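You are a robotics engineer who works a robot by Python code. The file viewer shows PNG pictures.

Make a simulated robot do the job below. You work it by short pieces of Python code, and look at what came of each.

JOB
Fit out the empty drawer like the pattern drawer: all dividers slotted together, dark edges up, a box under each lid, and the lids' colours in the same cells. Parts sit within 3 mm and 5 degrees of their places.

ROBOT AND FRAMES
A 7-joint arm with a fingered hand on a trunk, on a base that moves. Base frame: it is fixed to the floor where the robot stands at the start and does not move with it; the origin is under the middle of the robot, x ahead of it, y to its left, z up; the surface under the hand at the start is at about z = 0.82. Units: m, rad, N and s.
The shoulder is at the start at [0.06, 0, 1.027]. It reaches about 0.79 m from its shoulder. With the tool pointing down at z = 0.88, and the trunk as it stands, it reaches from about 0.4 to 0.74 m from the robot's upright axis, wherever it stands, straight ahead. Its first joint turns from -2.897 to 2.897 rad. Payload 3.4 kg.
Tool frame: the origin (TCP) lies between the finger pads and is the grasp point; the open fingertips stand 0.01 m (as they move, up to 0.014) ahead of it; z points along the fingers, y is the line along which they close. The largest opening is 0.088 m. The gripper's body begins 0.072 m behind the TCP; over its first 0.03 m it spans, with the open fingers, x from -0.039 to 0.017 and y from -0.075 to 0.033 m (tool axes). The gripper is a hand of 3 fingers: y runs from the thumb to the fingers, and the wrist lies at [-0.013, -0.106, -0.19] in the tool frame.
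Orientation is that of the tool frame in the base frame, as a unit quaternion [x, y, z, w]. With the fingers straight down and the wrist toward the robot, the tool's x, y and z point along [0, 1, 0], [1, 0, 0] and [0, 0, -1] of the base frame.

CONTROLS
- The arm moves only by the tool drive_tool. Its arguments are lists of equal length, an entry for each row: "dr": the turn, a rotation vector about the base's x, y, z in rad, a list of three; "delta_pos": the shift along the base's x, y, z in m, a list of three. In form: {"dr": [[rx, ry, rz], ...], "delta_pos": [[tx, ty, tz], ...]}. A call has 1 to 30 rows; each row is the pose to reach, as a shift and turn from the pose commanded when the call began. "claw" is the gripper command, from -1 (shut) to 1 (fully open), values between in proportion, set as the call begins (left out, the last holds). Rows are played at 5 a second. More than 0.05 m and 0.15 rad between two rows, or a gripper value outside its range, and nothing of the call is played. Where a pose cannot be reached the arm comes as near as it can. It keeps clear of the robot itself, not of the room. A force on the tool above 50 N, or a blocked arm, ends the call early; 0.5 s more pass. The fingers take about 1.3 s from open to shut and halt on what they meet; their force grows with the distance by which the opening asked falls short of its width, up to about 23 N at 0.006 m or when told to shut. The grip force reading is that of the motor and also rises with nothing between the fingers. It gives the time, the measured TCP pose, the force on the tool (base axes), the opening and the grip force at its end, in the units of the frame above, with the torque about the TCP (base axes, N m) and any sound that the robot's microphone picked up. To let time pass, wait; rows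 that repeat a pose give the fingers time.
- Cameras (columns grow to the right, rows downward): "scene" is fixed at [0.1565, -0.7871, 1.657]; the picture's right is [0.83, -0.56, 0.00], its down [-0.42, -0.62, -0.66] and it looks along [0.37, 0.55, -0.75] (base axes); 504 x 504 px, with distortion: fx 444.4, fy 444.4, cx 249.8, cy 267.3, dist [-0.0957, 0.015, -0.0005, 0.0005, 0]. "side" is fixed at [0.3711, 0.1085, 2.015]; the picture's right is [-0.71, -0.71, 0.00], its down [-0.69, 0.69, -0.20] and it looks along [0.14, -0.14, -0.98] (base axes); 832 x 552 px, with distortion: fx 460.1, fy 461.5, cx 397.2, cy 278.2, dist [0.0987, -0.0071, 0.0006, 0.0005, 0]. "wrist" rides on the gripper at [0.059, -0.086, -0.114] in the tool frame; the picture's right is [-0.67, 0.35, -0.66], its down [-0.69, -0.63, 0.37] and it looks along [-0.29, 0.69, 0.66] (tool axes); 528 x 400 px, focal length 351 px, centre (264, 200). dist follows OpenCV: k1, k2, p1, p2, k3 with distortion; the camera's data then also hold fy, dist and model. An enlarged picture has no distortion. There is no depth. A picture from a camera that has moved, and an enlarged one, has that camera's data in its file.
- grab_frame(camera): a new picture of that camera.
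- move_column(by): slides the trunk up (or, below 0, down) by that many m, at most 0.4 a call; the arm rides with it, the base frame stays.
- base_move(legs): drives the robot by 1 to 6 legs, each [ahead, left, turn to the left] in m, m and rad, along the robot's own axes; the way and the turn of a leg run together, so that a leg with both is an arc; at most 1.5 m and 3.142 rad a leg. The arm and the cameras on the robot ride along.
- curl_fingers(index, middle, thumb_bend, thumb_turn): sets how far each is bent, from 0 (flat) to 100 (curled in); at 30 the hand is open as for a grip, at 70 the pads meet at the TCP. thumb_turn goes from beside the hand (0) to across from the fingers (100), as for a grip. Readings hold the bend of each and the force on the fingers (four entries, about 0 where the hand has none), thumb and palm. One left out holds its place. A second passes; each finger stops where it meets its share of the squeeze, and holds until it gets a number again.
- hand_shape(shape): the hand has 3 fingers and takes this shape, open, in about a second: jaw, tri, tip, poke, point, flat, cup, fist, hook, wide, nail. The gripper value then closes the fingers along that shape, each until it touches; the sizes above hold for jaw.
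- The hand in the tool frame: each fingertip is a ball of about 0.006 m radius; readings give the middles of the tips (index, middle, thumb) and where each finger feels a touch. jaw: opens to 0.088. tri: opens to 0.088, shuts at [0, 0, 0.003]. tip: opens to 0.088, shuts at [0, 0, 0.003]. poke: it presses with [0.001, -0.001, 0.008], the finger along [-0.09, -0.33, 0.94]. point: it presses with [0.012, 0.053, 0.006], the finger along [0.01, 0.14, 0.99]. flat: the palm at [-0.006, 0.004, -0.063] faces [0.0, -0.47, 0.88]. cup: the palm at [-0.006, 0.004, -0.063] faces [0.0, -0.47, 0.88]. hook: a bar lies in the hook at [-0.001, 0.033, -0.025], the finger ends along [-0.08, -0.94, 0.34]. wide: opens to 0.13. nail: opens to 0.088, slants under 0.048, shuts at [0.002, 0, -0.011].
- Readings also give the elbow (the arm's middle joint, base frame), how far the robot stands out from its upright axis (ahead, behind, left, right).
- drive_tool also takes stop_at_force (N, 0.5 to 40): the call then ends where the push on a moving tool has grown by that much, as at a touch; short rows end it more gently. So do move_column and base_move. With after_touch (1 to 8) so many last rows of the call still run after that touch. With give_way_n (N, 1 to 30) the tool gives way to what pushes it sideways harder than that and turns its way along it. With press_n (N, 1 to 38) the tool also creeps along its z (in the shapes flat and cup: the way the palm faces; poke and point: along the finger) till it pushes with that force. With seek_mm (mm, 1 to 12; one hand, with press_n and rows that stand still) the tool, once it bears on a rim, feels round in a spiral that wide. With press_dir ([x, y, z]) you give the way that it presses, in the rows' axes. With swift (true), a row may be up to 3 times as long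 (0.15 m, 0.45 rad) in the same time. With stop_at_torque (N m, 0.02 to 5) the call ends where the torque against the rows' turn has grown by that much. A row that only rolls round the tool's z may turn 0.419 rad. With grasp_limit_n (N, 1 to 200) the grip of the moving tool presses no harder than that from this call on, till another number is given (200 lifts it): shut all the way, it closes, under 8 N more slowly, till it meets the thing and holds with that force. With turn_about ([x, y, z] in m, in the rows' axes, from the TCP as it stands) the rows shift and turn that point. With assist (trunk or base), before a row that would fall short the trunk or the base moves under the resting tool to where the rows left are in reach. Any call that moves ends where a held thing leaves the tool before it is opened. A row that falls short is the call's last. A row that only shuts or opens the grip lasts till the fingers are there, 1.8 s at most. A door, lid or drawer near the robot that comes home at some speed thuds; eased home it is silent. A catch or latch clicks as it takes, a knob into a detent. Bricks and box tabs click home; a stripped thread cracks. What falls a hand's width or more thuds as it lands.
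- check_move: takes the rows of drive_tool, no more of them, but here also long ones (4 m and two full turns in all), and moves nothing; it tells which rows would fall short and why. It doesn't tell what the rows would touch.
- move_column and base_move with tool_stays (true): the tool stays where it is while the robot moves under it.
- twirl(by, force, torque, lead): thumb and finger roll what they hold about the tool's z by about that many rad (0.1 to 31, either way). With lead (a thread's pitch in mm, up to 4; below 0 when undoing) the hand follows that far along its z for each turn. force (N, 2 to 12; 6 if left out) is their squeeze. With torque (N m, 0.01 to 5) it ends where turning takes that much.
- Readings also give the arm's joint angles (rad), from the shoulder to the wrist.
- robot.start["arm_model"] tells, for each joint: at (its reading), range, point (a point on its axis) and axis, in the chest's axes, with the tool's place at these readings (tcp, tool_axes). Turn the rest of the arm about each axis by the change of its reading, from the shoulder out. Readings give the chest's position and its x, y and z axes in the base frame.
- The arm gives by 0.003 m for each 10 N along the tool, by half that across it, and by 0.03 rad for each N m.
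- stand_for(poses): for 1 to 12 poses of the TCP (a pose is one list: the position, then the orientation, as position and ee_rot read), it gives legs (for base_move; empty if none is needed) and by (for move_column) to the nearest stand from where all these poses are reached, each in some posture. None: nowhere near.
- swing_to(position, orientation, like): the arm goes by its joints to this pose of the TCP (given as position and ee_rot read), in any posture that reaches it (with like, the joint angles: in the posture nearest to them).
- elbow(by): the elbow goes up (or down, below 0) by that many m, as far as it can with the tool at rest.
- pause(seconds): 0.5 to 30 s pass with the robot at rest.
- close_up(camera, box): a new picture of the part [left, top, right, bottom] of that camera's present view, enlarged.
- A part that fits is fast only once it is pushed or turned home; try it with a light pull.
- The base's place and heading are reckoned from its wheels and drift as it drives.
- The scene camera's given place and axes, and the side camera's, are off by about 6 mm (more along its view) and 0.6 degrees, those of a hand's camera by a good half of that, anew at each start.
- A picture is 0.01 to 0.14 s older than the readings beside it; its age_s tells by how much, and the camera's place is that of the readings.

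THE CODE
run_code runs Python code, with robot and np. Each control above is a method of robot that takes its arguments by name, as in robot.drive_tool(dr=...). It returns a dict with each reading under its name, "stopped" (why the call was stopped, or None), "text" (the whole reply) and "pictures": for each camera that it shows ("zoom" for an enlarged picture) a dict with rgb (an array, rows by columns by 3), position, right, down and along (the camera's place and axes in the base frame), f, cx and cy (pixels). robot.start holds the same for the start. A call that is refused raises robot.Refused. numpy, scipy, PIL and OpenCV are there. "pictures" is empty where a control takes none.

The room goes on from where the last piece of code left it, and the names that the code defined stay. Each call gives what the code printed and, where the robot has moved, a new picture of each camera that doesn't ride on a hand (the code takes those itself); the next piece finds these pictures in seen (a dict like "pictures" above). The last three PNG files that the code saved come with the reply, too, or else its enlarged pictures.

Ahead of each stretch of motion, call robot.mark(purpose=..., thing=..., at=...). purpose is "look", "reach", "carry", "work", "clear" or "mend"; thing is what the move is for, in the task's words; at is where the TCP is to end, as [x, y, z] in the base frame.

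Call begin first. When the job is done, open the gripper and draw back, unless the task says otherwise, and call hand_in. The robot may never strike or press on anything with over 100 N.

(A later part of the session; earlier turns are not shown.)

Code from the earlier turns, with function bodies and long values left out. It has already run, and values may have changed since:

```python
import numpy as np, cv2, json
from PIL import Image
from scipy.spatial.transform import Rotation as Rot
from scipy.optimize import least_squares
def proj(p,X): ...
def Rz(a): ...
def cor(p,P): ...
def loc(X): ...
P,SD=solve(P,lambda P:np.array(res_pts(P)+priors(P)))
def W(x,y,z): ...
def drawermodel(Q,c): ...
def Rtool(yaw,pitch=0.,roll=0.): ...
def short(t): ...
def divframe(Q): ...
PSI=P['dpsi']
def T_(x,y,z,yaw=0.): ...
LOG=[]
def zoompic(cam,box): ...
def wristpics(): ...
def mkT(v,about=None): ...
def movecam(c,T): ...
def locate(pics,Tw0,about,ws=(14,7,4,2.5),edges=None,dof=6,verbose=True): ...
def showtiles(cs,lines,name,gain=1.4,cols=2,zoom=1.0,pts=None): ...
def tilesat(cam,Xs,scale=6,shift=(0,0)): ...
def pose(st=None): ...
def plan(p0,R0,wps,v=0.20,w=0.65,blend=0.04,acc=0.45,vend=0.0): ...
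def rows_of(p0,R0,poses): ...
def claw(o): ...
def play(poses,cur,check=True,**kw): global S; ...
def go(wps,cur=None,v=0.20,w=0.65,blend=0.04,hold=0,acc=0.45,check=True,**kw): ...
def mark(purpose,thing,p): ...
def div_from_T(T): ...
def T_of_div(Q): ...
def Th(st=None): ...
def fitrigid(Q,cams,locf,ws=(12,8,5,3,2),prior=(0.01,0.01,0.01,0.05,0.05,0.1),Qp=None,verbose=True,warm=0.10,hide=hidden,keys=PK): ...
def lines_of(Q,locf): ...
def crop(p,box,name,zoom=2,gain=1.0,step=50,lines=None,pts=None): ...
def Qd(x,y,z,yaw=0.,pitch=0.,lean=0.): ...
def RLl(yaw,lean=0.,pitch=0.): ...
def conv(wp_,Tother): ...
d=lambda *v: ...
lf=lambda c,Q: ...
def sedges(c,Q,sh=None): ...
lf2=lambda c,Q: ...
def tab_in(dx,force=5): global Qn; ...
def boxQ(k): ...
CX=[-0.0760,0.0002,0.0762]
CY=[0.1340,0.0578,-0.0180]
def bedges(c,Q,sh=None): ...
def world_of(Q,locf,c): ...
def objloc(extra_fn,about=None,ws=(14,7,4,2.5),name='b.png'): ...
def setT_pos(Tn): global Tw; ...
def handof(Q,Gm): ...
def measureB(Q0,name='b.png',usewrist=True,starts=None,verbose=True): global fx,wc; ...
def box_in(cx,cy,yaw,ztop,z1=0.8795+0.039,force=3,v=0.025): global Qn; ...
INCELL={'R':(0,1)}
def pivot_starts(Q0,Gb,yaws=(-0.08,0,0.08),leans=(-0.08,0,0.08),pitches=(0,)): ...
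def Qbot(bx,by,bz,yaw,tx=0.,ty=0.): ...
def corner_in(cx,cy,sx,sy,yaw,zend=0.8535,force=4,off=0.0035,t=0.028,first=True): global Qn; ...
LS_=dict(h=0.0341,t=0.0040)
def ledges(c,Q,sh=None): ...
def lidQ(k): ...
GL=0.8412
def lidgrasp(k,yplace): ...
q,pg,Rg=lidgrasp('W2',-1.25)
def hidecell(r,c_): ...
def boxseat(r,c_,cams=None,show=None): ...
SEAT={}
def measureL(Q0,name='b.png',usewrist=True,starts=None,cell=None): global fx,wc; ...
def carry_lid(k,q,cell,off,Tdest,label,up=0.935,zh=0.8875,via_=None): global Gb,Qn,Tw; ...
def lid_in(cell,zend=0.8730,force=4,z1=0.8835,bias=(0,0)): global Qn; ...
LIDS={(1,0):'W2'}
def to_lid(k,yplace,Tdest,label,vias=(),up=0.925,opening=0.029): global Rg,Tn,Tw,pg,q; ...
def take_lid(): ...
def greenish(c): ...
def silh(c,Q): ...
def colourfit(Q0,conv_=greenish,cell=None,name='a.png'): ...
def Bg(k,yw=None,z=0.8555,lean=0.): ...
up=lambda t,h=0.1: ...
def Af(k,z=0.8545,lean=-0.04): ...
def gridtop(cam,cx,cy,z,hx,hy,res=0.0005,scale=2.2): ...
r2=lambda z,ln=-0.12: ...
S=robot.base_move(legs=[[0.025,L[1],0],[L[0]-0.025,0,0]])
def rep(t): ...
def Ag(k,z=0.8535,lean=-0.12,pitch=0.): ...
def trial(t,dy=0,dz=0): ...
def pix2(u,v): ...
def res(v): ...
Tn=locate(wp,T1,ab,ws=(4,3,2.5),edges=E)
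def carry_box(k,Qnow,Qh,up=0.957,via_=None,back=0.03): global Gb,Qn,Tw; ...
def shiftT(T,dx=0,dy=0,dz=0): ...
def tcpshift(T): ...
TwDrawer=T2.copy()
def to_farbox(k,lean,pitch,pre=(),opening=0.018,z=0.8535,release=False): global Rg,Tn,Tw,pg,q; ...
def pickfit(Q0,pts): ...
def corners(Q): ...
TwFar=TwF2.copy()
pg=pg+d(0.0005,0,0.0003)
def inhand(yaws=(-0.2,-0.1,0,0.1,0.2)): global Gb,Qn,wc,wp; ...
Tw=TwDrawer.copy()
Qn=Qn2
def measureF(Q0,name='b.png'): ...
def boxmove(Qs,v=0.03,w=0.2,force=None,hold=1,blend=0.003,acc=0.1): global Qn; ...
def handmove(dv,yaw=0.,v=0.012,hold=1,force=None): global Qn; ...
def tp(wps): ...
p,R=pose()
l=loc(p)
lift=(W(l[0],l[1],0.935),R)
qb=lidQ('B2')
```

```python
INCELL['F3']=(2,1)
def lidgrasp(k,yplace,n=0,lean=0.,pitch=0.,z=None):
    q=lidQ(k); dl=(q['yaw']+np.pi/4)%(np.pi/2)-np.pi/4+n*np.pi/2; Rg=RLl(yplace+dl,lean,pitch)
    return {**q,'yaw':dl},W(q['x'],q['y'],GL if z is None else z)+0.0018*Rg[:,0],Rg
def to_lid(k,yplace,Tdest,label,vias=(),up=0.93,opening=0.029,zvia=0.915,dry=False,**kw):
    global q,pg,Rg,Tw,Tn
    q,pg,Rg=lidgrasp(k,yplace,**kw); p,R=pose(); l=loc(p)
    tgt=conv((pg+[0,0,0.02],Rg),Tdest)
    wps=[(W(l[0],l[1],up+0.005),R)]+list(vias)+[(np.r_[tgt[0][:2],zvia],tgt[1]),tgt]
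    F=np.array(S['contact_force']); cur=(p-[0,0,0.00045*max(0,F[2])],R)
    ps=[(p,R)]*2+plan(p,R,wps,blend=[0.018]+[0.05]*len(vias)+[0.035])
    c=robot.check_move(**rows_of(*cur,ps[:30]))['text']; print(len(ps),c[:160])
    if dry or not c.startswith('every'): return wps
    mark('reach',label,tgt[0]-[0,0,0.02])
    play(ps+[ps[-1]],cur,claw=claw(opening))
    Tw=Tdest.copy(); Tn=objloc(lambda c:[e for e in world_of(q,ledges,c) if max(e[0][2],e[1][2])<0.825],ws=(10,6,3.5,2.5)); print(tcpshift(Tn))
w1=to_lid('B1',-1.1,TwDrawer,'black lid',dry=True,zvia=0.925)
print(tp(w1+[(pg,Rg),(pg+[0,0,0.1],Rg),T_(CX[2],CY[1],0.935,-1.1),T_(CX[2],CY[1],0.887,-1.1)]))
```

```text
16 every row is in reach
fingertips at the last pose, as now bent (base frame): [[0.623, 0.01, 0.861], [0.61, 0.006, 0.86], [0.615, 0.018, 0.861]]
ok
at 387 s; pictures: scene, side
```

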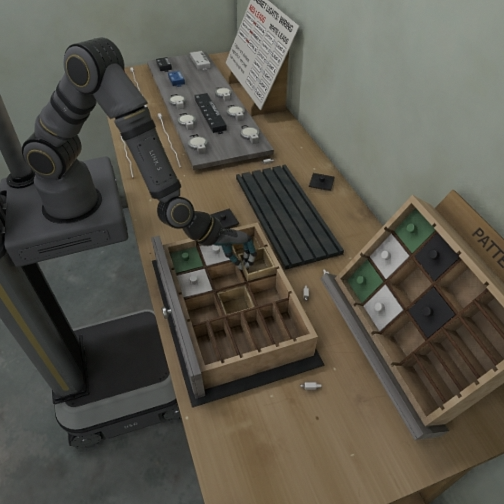

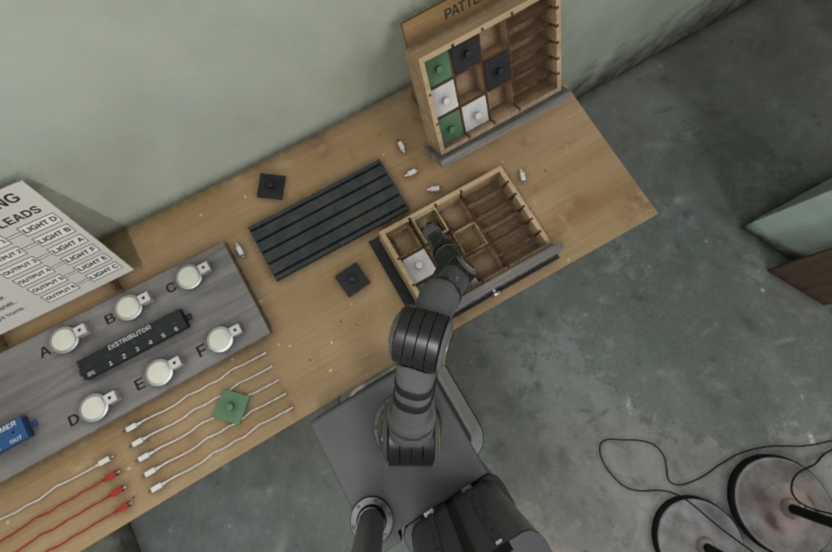

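```python
to_lid('B1',-1.15,TwDrawer,'black lid',zvia=0.925)
SEAT[(2,1)],im=boxseat(2,1); Image.fromarray(im).save('a.png')
```

```text
16 every row is in reach
fingertips at the last pose, as now bent (base frame): [[0.623, 0.009, 0.861], [0.61, 0.006, 0.86], [0.615, 0.018, 0.861]]
t 391.8 tcp [0.0661 0.297  0.8621] rpy [ 0.0041  0.0009 -1.0392] F [0.3, -1.1, 0.4] M [0.03, -0.01, 0.02] open 0.0288 grip 0.1 q [-1.169, 1.031, -1.148, 2.227, 0.993, 0.318, 0.469] trunk [-0.581, 0.009] | stop: None []
locate n 155 med 0.48 inl 0.7 d mm/mrad [  0.16  -0.44   3.99   3.48 -15.34   2.77]
[ 0.27 -0.38  3.99]
fit scene:18/0.16 side:24/0.21 sd [0.15 0.14 0.24 6.45]
(2, 1) off centre mm 0.29 -0.14 z 0.8701 yaw 0.0037
at 392 s; pictures: scene, side, b.png, a.png
```

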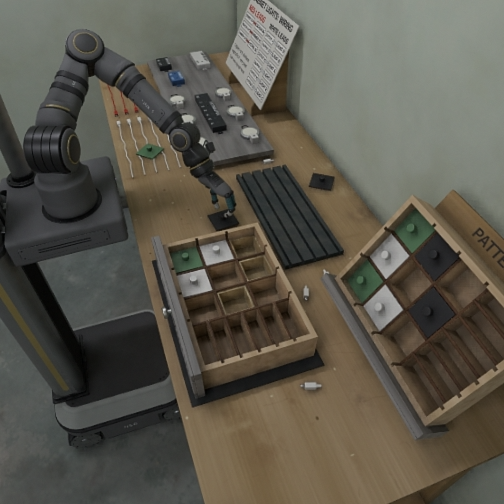

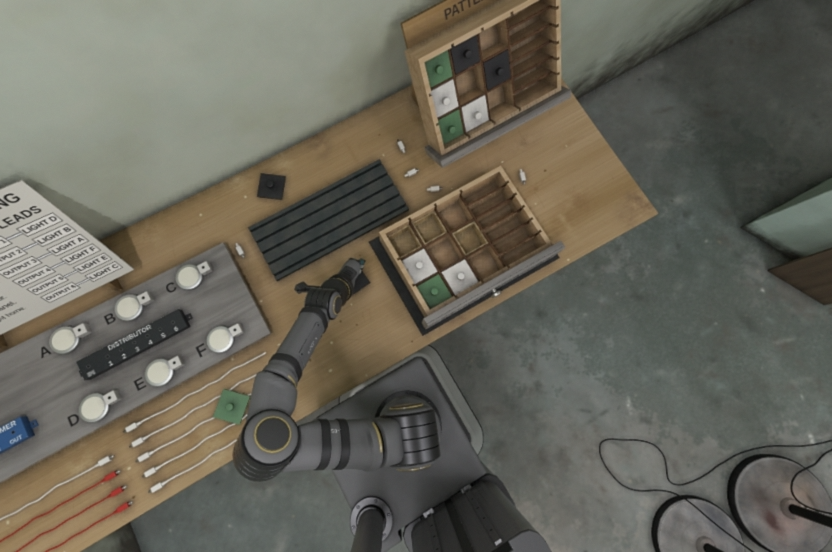

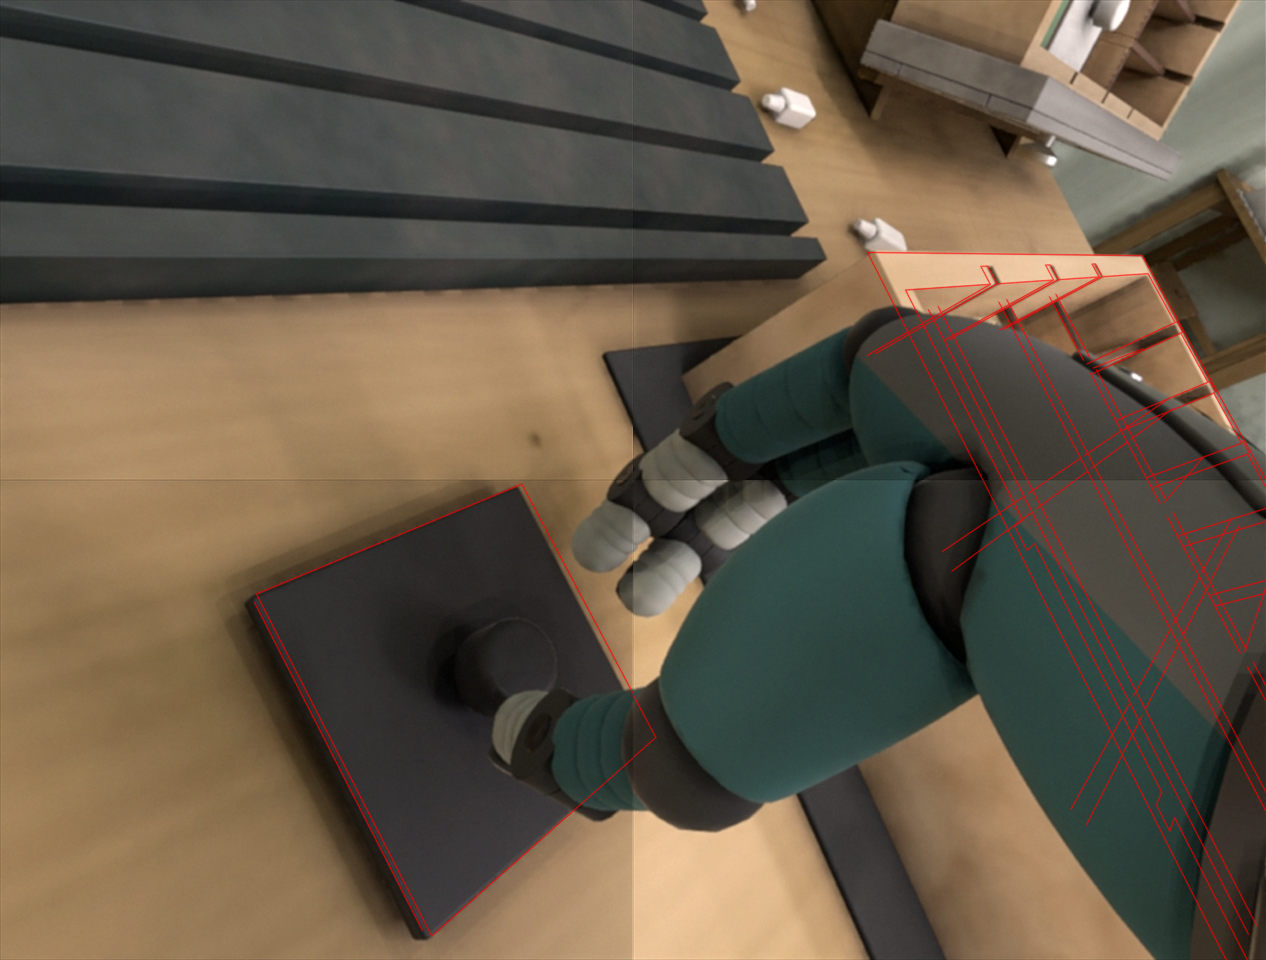

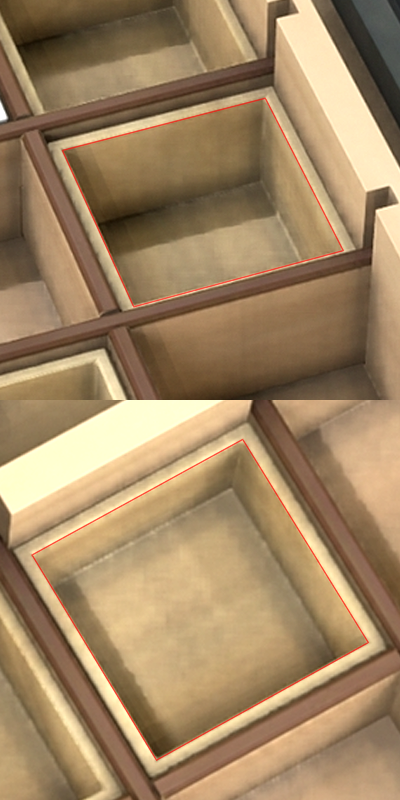

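```python
X=divframe(q)[0]; fx=tilesat('scene',[X+[0,0,0.015]])+tilesat('side',[X+[0,0,0.015]])
Ql=fitrigid(q,fx,silh,ws=(5,3,2),warm=None,keys=['x','y','yaw'],prior=(0.005,0.005,0.004,0.1,0.05,0.05),hide=None); print(q,Ql)
wp=wristpics(); c=movecam(cor(wp[0],P),Tw)
E=[e for e in drawermodel(P,c) if min((np.array(e[:2])-c['position'])@c['R'][2])>0.04]+world_of(Ql,silh,c)
T2=locate(wp,Tw,pose()[0],ws=(10,6,3.5,2.5),edges=E); print(tcpshift(T2))
showtiles([movecam(cor(p_,P),T2) for p_ in wp],[e[:2] for e in E],'b.png',gain=2.0,zoom=1.2)
def tipsW(T):
    p=T[:3,:3]@np.array(S['position'])+T[:3,3]; R=T[:3,:3]@Rot.from_quat(S['ee_rot']).as_matrix(); return [p+R@np.array(t) for t in S['fingertips']]
ims=[]
for c_ in fx:
    u,v=proj(c_,X+[0,0,0.015]); crop(c_,(u-150,v-150,u+150,v+150),'a.png',zoom=2.5,gain=2.0,step=0,lines=lines_of(Ql,silh)(c_),pts=tipsW(T2)); ims.append(np.array(Image.open('a.png')))
Image.fromarray(np.hstack([i[:748,:748] for i in ims])).save('a.png')
```

```text
fit scene:21/0.45 side:15/0.09 sd [0.14 0.24 8.88]
{'x': np.float64(0.06342235385352515), 'y': np.float64(0.2958699640929087), 'z': np.float64(0.8274127800376057), 'yaw': np.float64(0.10392795067792804), 'pitch': 0, 'lean': 0} {'x': np.float64(0.06370109805248575), 'y': np.float64(0.29641604082512896), 'z': np.float64(0.8274127800376057), 'yaw': np.float64(0.10785644291842797), 'pitch': 0, 'lean': 0}
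locate n 134 med 0.4 inl 0.8 d mm/mrad [ 0.53 -1.17  1.07 -2.47 -4.39  1.66]
[ 0.82 -0.99  1.07]
at 392 s; pictures: b.png, a.png
```

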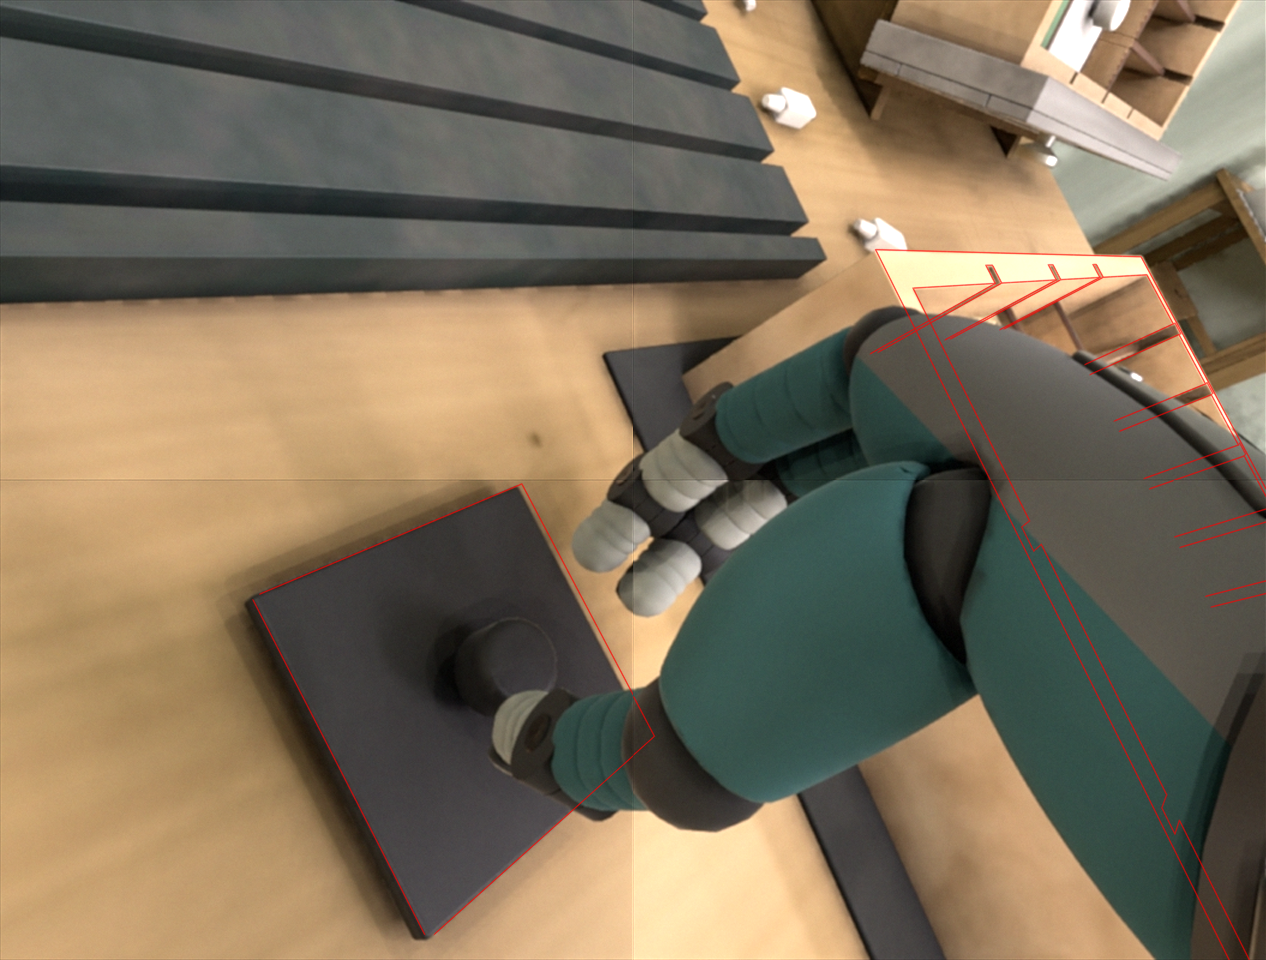

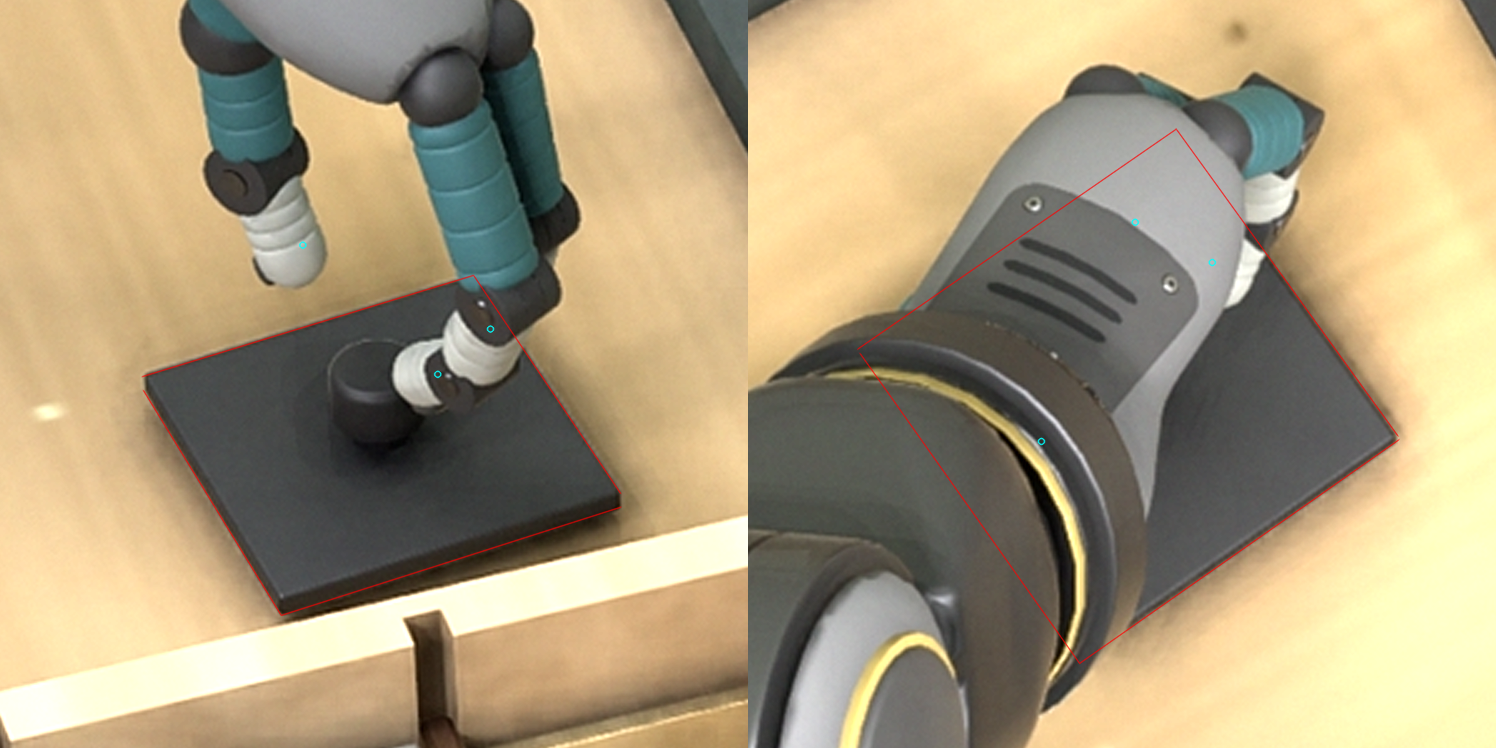

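```python
cs=[cor(p_,P) for p_ in wp]; o,Rb=divframe(Ql); h=0.0341; ab=pose()[0]
pts=[((h,-h,0),(520,487)),((h,h,0),(252,596)),((h,h,-0.004),(246,603)),((-h,h,-0.004),(414,938)),((-h,h,0),(428,938))]
for X_,uv in pts: i,u=pix2(*uv); print(proj(movecam(cs[i],T2),o+Rb@np.array(X_))-u)
def res(v):
    T=mkT(v,ab)@Tw; r=[]
    for X_,uv in pts:
        i,u=pix2(*uv); r+=list(proj(movecam(cs[i],T),o+Rb@np.array(X_))-u)
    return np.r_[r,v[:3]/0.01,v[3:]/0.005]
s=least_squares(res,np.zeros(6),x_scale=0.001); print((s.x*1000).round(2),s.fun.round(1))
T1=mkT(s.x,ab)@Tw; print(tcpshift(T1))
T2=locate(wp,T1,ab,ws=(5,3.5,2.5),edges=E); print(tcpshift(T2),Rot.from_matrix(T2[:3,:3]@Tw[:3,:3].T).as_rotvec()*1000)
showtiles([movecam(cor(p_,P),T2) for p_ in wp],[e[:2] for e in E],'b.png',gain=1.6,zoom=1.2)
```

```text
[ 2.1335 -2.9501]
[ 6.7552 -1.9285]
[ 5.2111 -2.5979]
[ 8.35   -2.6936]
[ 5.8541 -3.0128]
[ 0.53 -2.3   2.03  1.79 -0.24  4.77] [-1.2 -0.8  1.2  0.4 -0.3 -0.4  1.3  0.3 -1.3  0.2  0.1 -0.2  0.2  0.4 -0.   1. ]
[ 1.12 -2.08  2.03]
locate n 131 med 0.38 inl 0.84 d mm/mrad [-0.11 -0.71 -1.08 -2.76 -0.12 -3.94]
[ 1.19 -2.79  0.95] [-0.9703 -0.3501  0.83  ]
at 392 s; pictures: b.png
```

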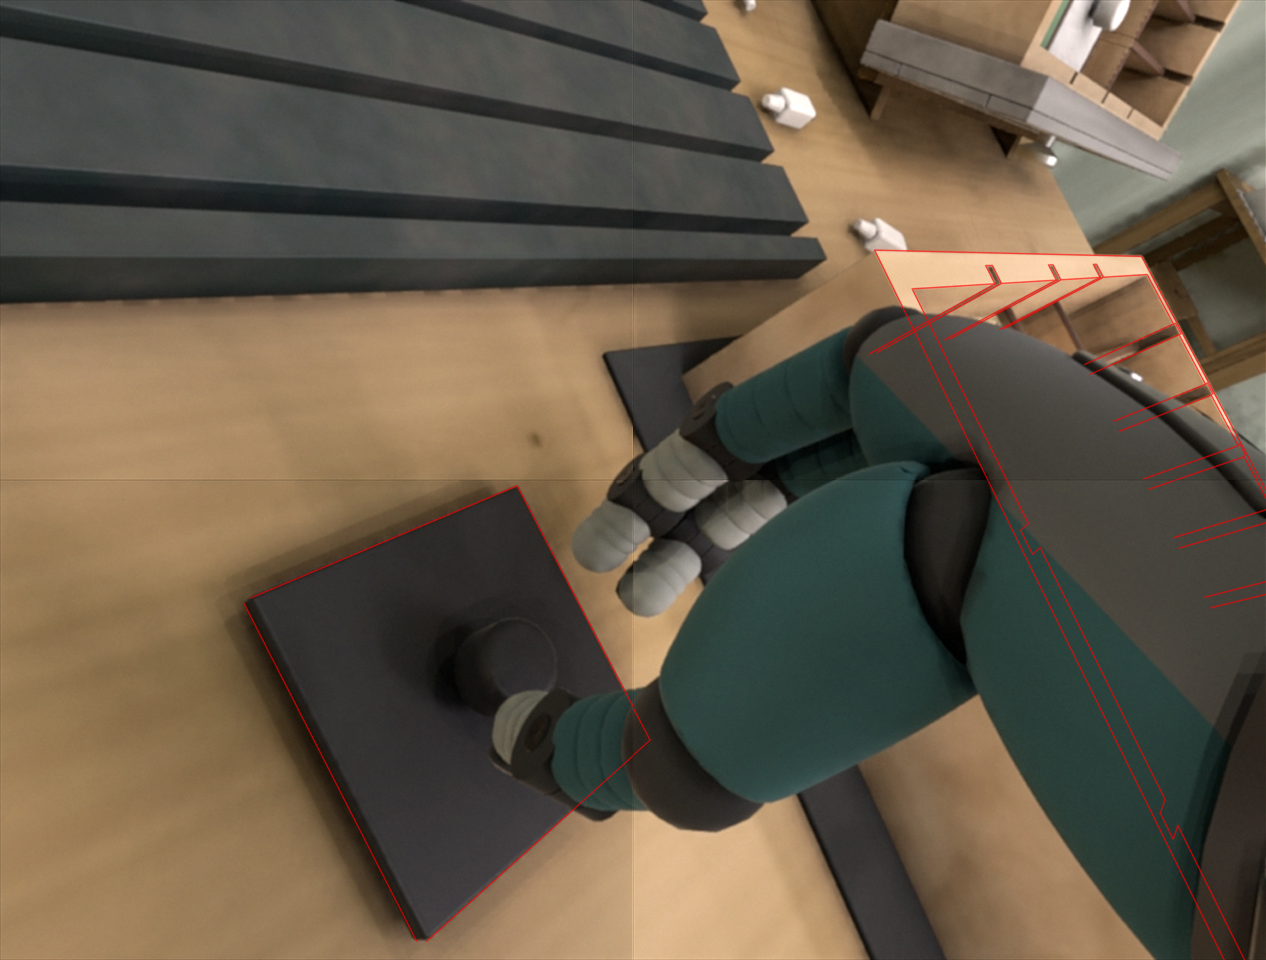

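```python
Tn=T2; pg=pg+d(Ql['x']-q['x'],Ql['y']-q['y'],0); q={**q,'x':Ql['x'],'y':Ql['y'],'yaw':Ql['yaw']}
TwB1=T2.copy()
if take_lid():
    carry_lid('B1',q,(2,1),(-0.006,0.0),TwB1,'black lid')
```

```text
t 393.6 tcp [0.0644 0.2973 0.8412] rpy [ 0.0038 -0.0011 -1.0474] F [-0.3, 0.8, -0.2] M [0.02, -0.01, 0.0] open 0.0288 grip 0.1 q [-1.136, 1.063, -1.072, 2.213, 1.028, 0.272, 0.489] trunk [-0.581, 0.009] | stop: None []
t 395.0 tcp [0.0647 0.2974 0.8409] rpy [ 0.0038 -0.0011 -1.0474] F [0.6, -0.3, -0.4] M [0.02, 0.01, -0.02] open 0.0121 grip 8.1 q [-1.133, 1.061, -1.072, 2.211, 1.028, 0.271, 0.485] trunk [-0.581, 0.009] | stop: None ['mean force: [0.15, -0.14, 0.4]', 'touch: [[0.0034, 0.008, 0.003], [-0.0056, 0.0057, 0.0027], [0.0001, -0.009, 0.0026]]']
[3.3, 0.9, 0.1, 0.0, 4.2, 0.0] [[0.0049, 0.0118, 0.0024], [-0.0077, 0.0092, 0.003], [-0.0005, -0.0136, 0.0016]]
[[0.0034, 0.008, 0.003], [-0.0056, 0.0057, 0.0027], [0.0001, -0.009, 0.0026]] 0.0121
G [-0.0014  0.0003  0.0135]
t 398.0 tcp [0.0716 0.0573 0.9001] rpy [ 0.      0.0013 -1.1598] F [-0.6, 0.3, -0.3] M [0.03, 0.01, 0.01] open 0.0103 grip 14.0 q [-0.248, 0.819, -0.955, 1.932, 0.923, 0.239, -0.052] trunk [-0.581, 0.009] | stop: None ['mean force: [-0.2, 0.07, -0.67]', 'touch: [[0.0041, 0.0086, 0.0031], [-0.0055, 0.0052, 0.0032], [-0.0005, -0.0096, 0.0014]]']
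[9.2, 3.3, 0.0, 0.0, 11.9, 0.0] [[0.0041, 0.0086, 0.0031], [-0.0055, 0.0052, 0.0032], [-0.0005, -0.0096, 0.0014]]
locate n 232 med 0.41 inl 0.81 d mm/mrad [-0.24 -1.32 -1.29  1.73  0.45 -2.63]
scores [314, 313, 313, 313, 310, 295, 265, 259, 258, 258, 252, 250, 232, 227, 225]
fit scene:37/0.16 side:18/0.95 wrist:2/1.00 wrist:49/0.12 wrist:4/0.94 sd [0.11 0.1  0.12 3.9  5.52 6.15]
{'x': 0.0703, 'y': 0.0582, 'z': 0.8881, 'pitch': 0.0229, 'lean': 0.0227, 'yaw': 0.021} corner z [0.8881 0.8866 0.8881 0.8897]
at 398 s; pictures: scene, side, b.png
```

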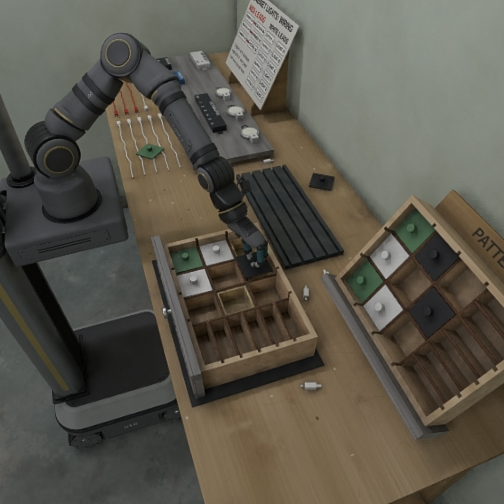

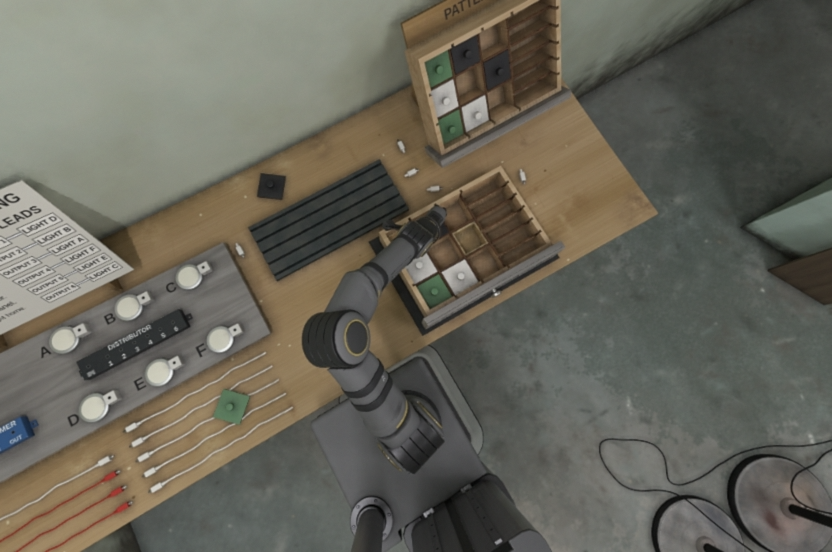

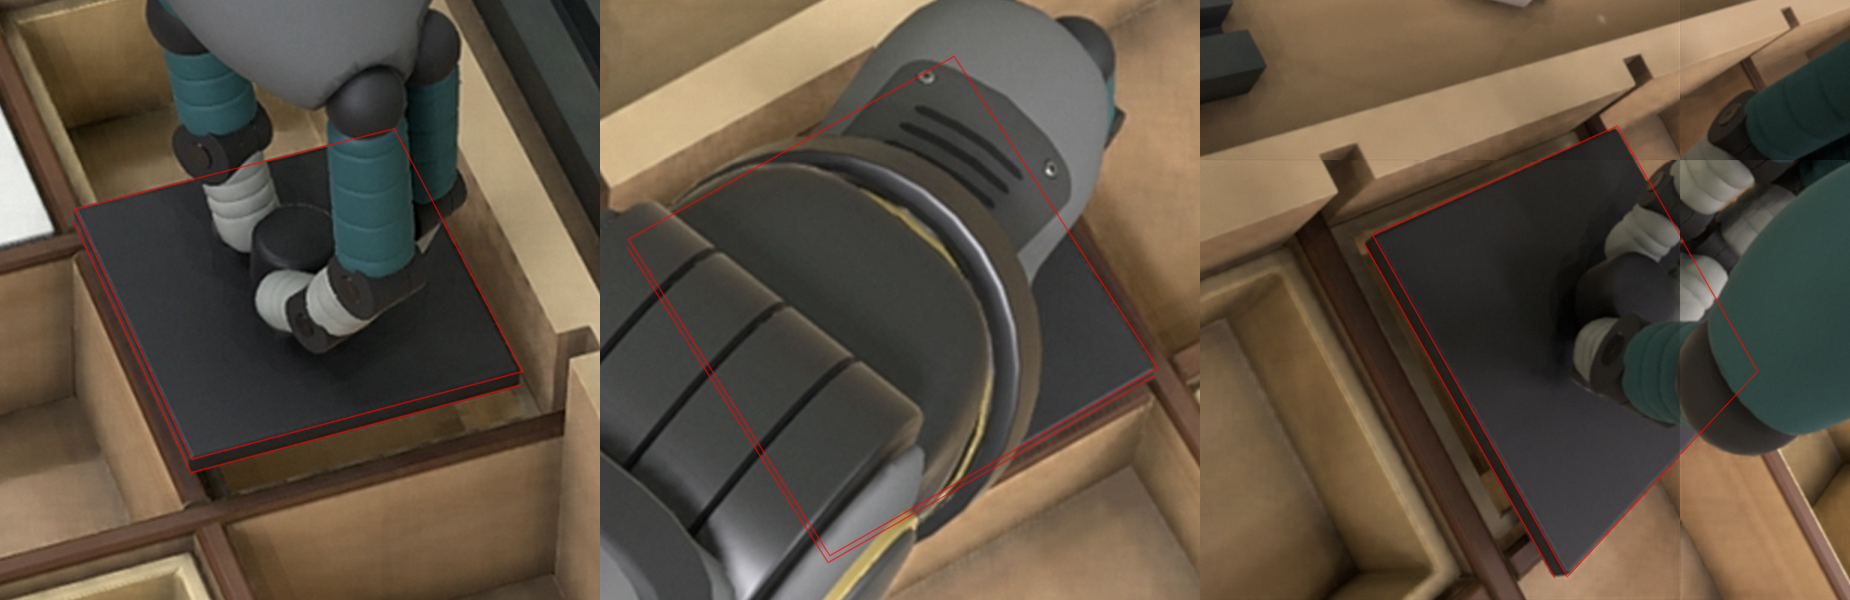

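```python
mark('work','black lid',pose()[0]+d(0.006,0,-0.0135))
lid_in((2,1),zend=0.8728,force=10,bias=(-0.0002,0))
```

```text
t 400.6 tcp [0.0762 0.0569 0.8883] rpy [ 0.0084 -0.0303 -1.1772] F [1.0, 0.9, 5.7] M [0.03, 0.01, -0.02] open 0.0103 grip 13.9 q [-0.23, 0.848, -0.908, 1.927, 0.955, 0.171, -0.037] trunk [-0.581, 0.009] | stop: None ['touch: [[0.0036, 0.0079, 0.0029], [-0.0068, 0.005, 0.0031], [-0.0002, -0.009, 0.0023]]']
locate n 251 med 0.39 inl 0.74 d mm/mrad [ 0.72  0.03 -2.41 -0.44  0.43 -3.38]
scores [346, 344, 344, 344, 344, 343, 343, 342, 308, 271]
fit scene:13/0.14 side:11/0.37 wrist:1/0.20 wrist:31/0.05 wrist:4/0.37 sd [ 0.15  0.12  0.27  5.65  7.32 11.13]
{'x': 0.0758, 'y': 0.058, 'z': 0.8751, 'yaw': 0.0061, 'pitch': 0.022, 'lean': -0.0045} corner z [0.876  0.8745 0.8742 0.8757]
off box mm -0.66 0.31
at 401 s; pictures: scene, side, b.png
```

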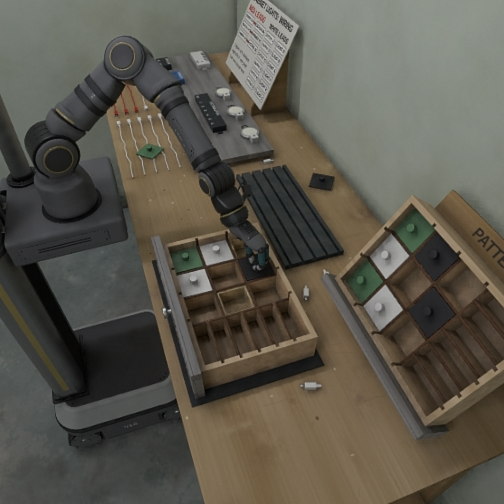

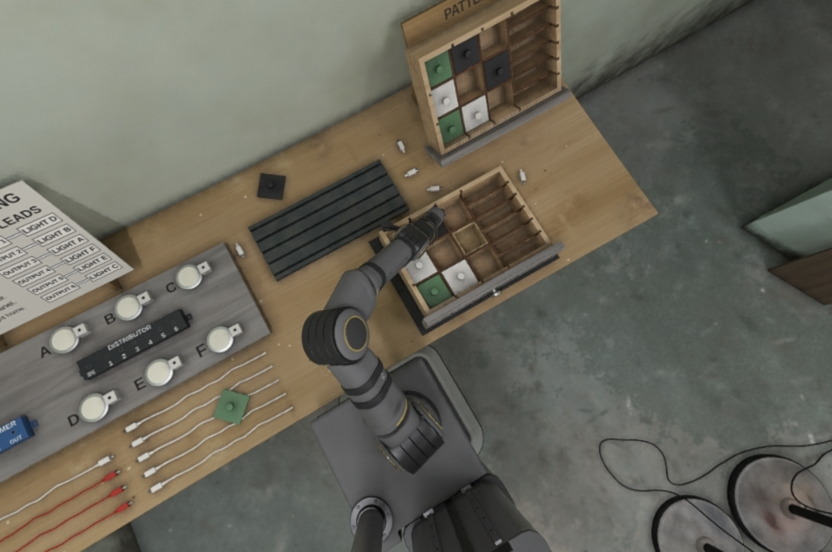

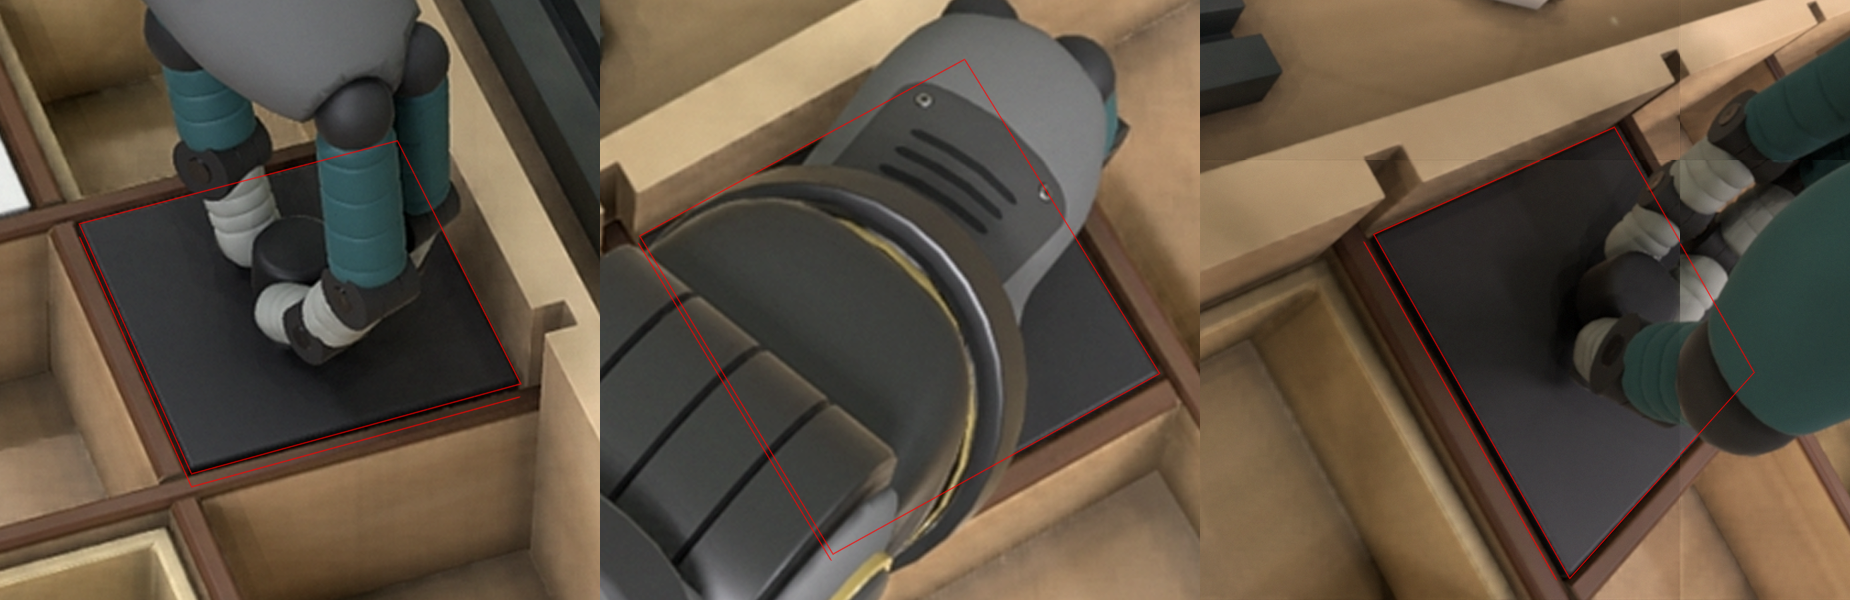

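```python
X=W(CX[2],CY[1],0.8755); c=tilesat('scene',[X])[0]; u,v=proj(c,X)
Qs=Qd(SEAT[(2,1)]['x'],SEAT[(2,1)]['y'],0.8755,0,0,0)
top=lambda c,Q:[(a+[0,0,-0.0003],b+[0,0,-0.0003],i,0) for a,b,i,s in ledges(c,Q) if a[2]==0]
crop(c,(u-140,v-110,u+140,v+110),'a.png',zoom=5,gain=2.6,step=0)
w_=cor(zoompic('wrist',[90,160,330,380]),P); crop(w_,(0,0,w_['rgb'].shape[1],w_['rgb'].shape[0]),'b.png',zoom=2,gain=2.6,step=0)
```

```text
at 401 s; pictures: a.png, b.png
```

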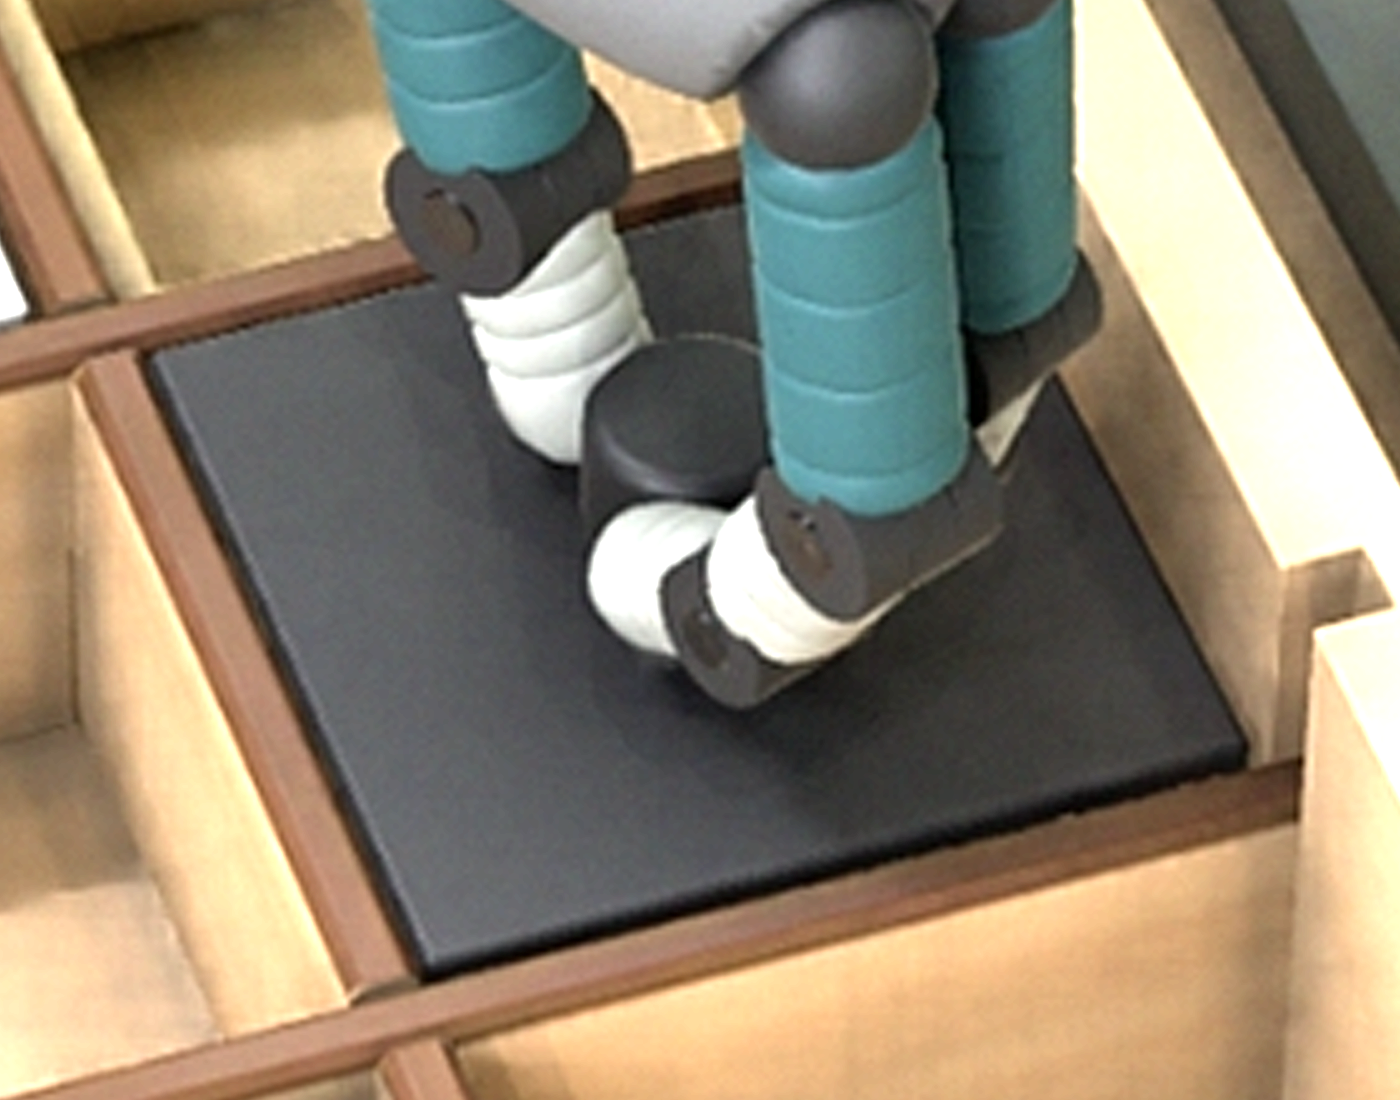

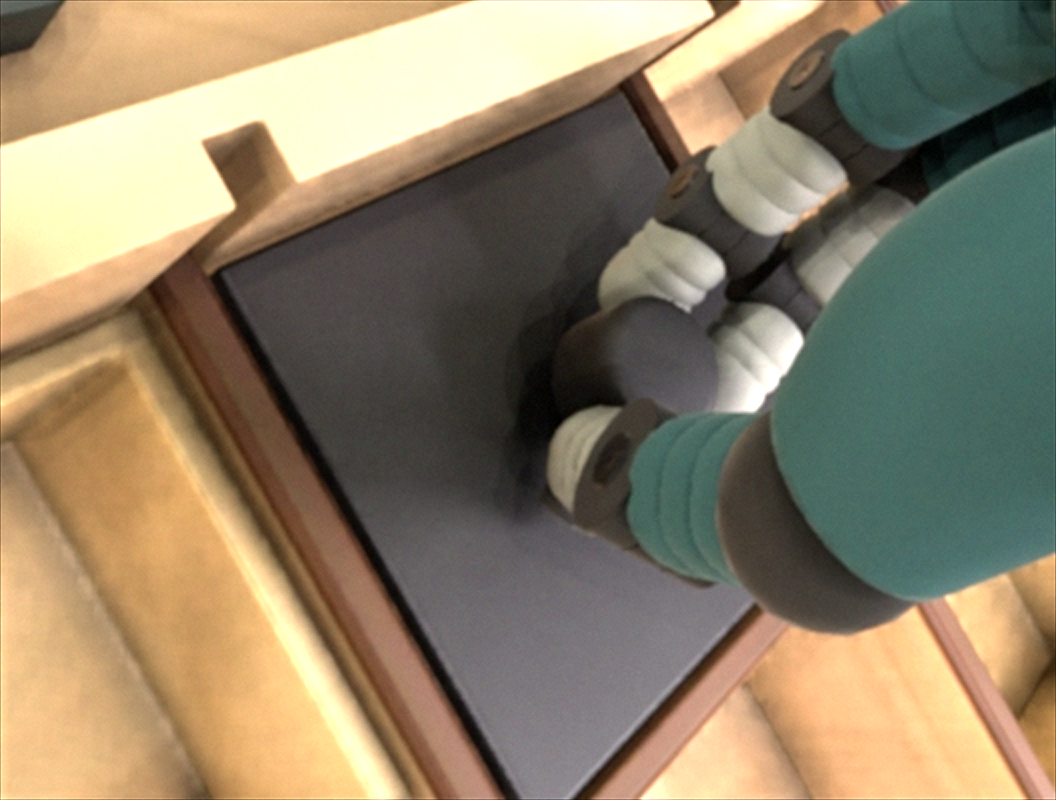

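```python
LIDS[(2,1)]='B1'
qg=lidQ('G2'); X=divframe(qg)[0]; fx=tilesat('scene',[X])+tilesat('side',[X])
Qg2=fitrigid(qg,[greenish(c) for c in fx],silh,ws=(5,3,2),warm=None,keys=['x','y','yaw'],prior=(0.005,0.005,0.004,0.1,0.05,0.05),hide=None); print(qg,Qg2)
ims=[]
for c_ in fx:
    u,v=proj(c_,X); crop(c_,(u-190,v-190,u+190,v+190),'a.png',zoom=2.2,gain=1.4,step=0,lines=lines_of(Qg2,silh)(c_)); ims.append(np.array(Image.open('a.png')))
Image.fromarray(np.hstack([i[:830,:830] for i in ims])).save('a.png')
for n in (0,1):
    w1=to_lid('G2',-1.2,TwB1,'green lid',dry=True,zvia=0.925,n=n)
    print(n,q['yaw'],tp(w1+[(pg,Rg),(pg+[0,0,0.1],Rg),T_(CX[2],CY[0],0.935,-1.2),T_(CX[2],CY[0],0.887,-1.2)]))
```

```text
fit scene:18/0.35 side:32/0.26 sd [0.16 0.16 6.12]
{'x': np.float64(-0.06922144597106338), 'y': np.float64(0.703854222885397), 'z': np.float64(0.8270072773296809), 'yaw': np.float64(0.7722818572469974), 'pitch': 0, 'lean': 0} {'x': np.float64(-0.06908438549976086), 'y': np.float64(0.7042263734747057), 'z': np.float64(0.8270072773296809), 'yaw': np.float64(0.7710429791335799), 'pitch': 0, 'lean': 0}
24 every row is in reach
fingertips at the last pose, as now bent (base frame): [[0.608, 0.442, 0.859], [0.596, 0.434, 0.859], [0.586, 0.454, 0.86]]
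0 0.7722818572469974 ok
26 would fall short: row 11, 12, 13, 14, 15, 16, 17, 18, 19, 20, 21, 22, 23, 24, 25, 26 (row 11: joint 4 at its end (1 is at the shoulder); short by 0.013 m and 0.
1 2.343078184041894 row 5, 6, 7, 8, 9, 10, 11, 12, 13, 14, 15, 16 (row 5: joint 4 at its end (1 is at the should
at 401 s; pictures: scene, side, a.png
```

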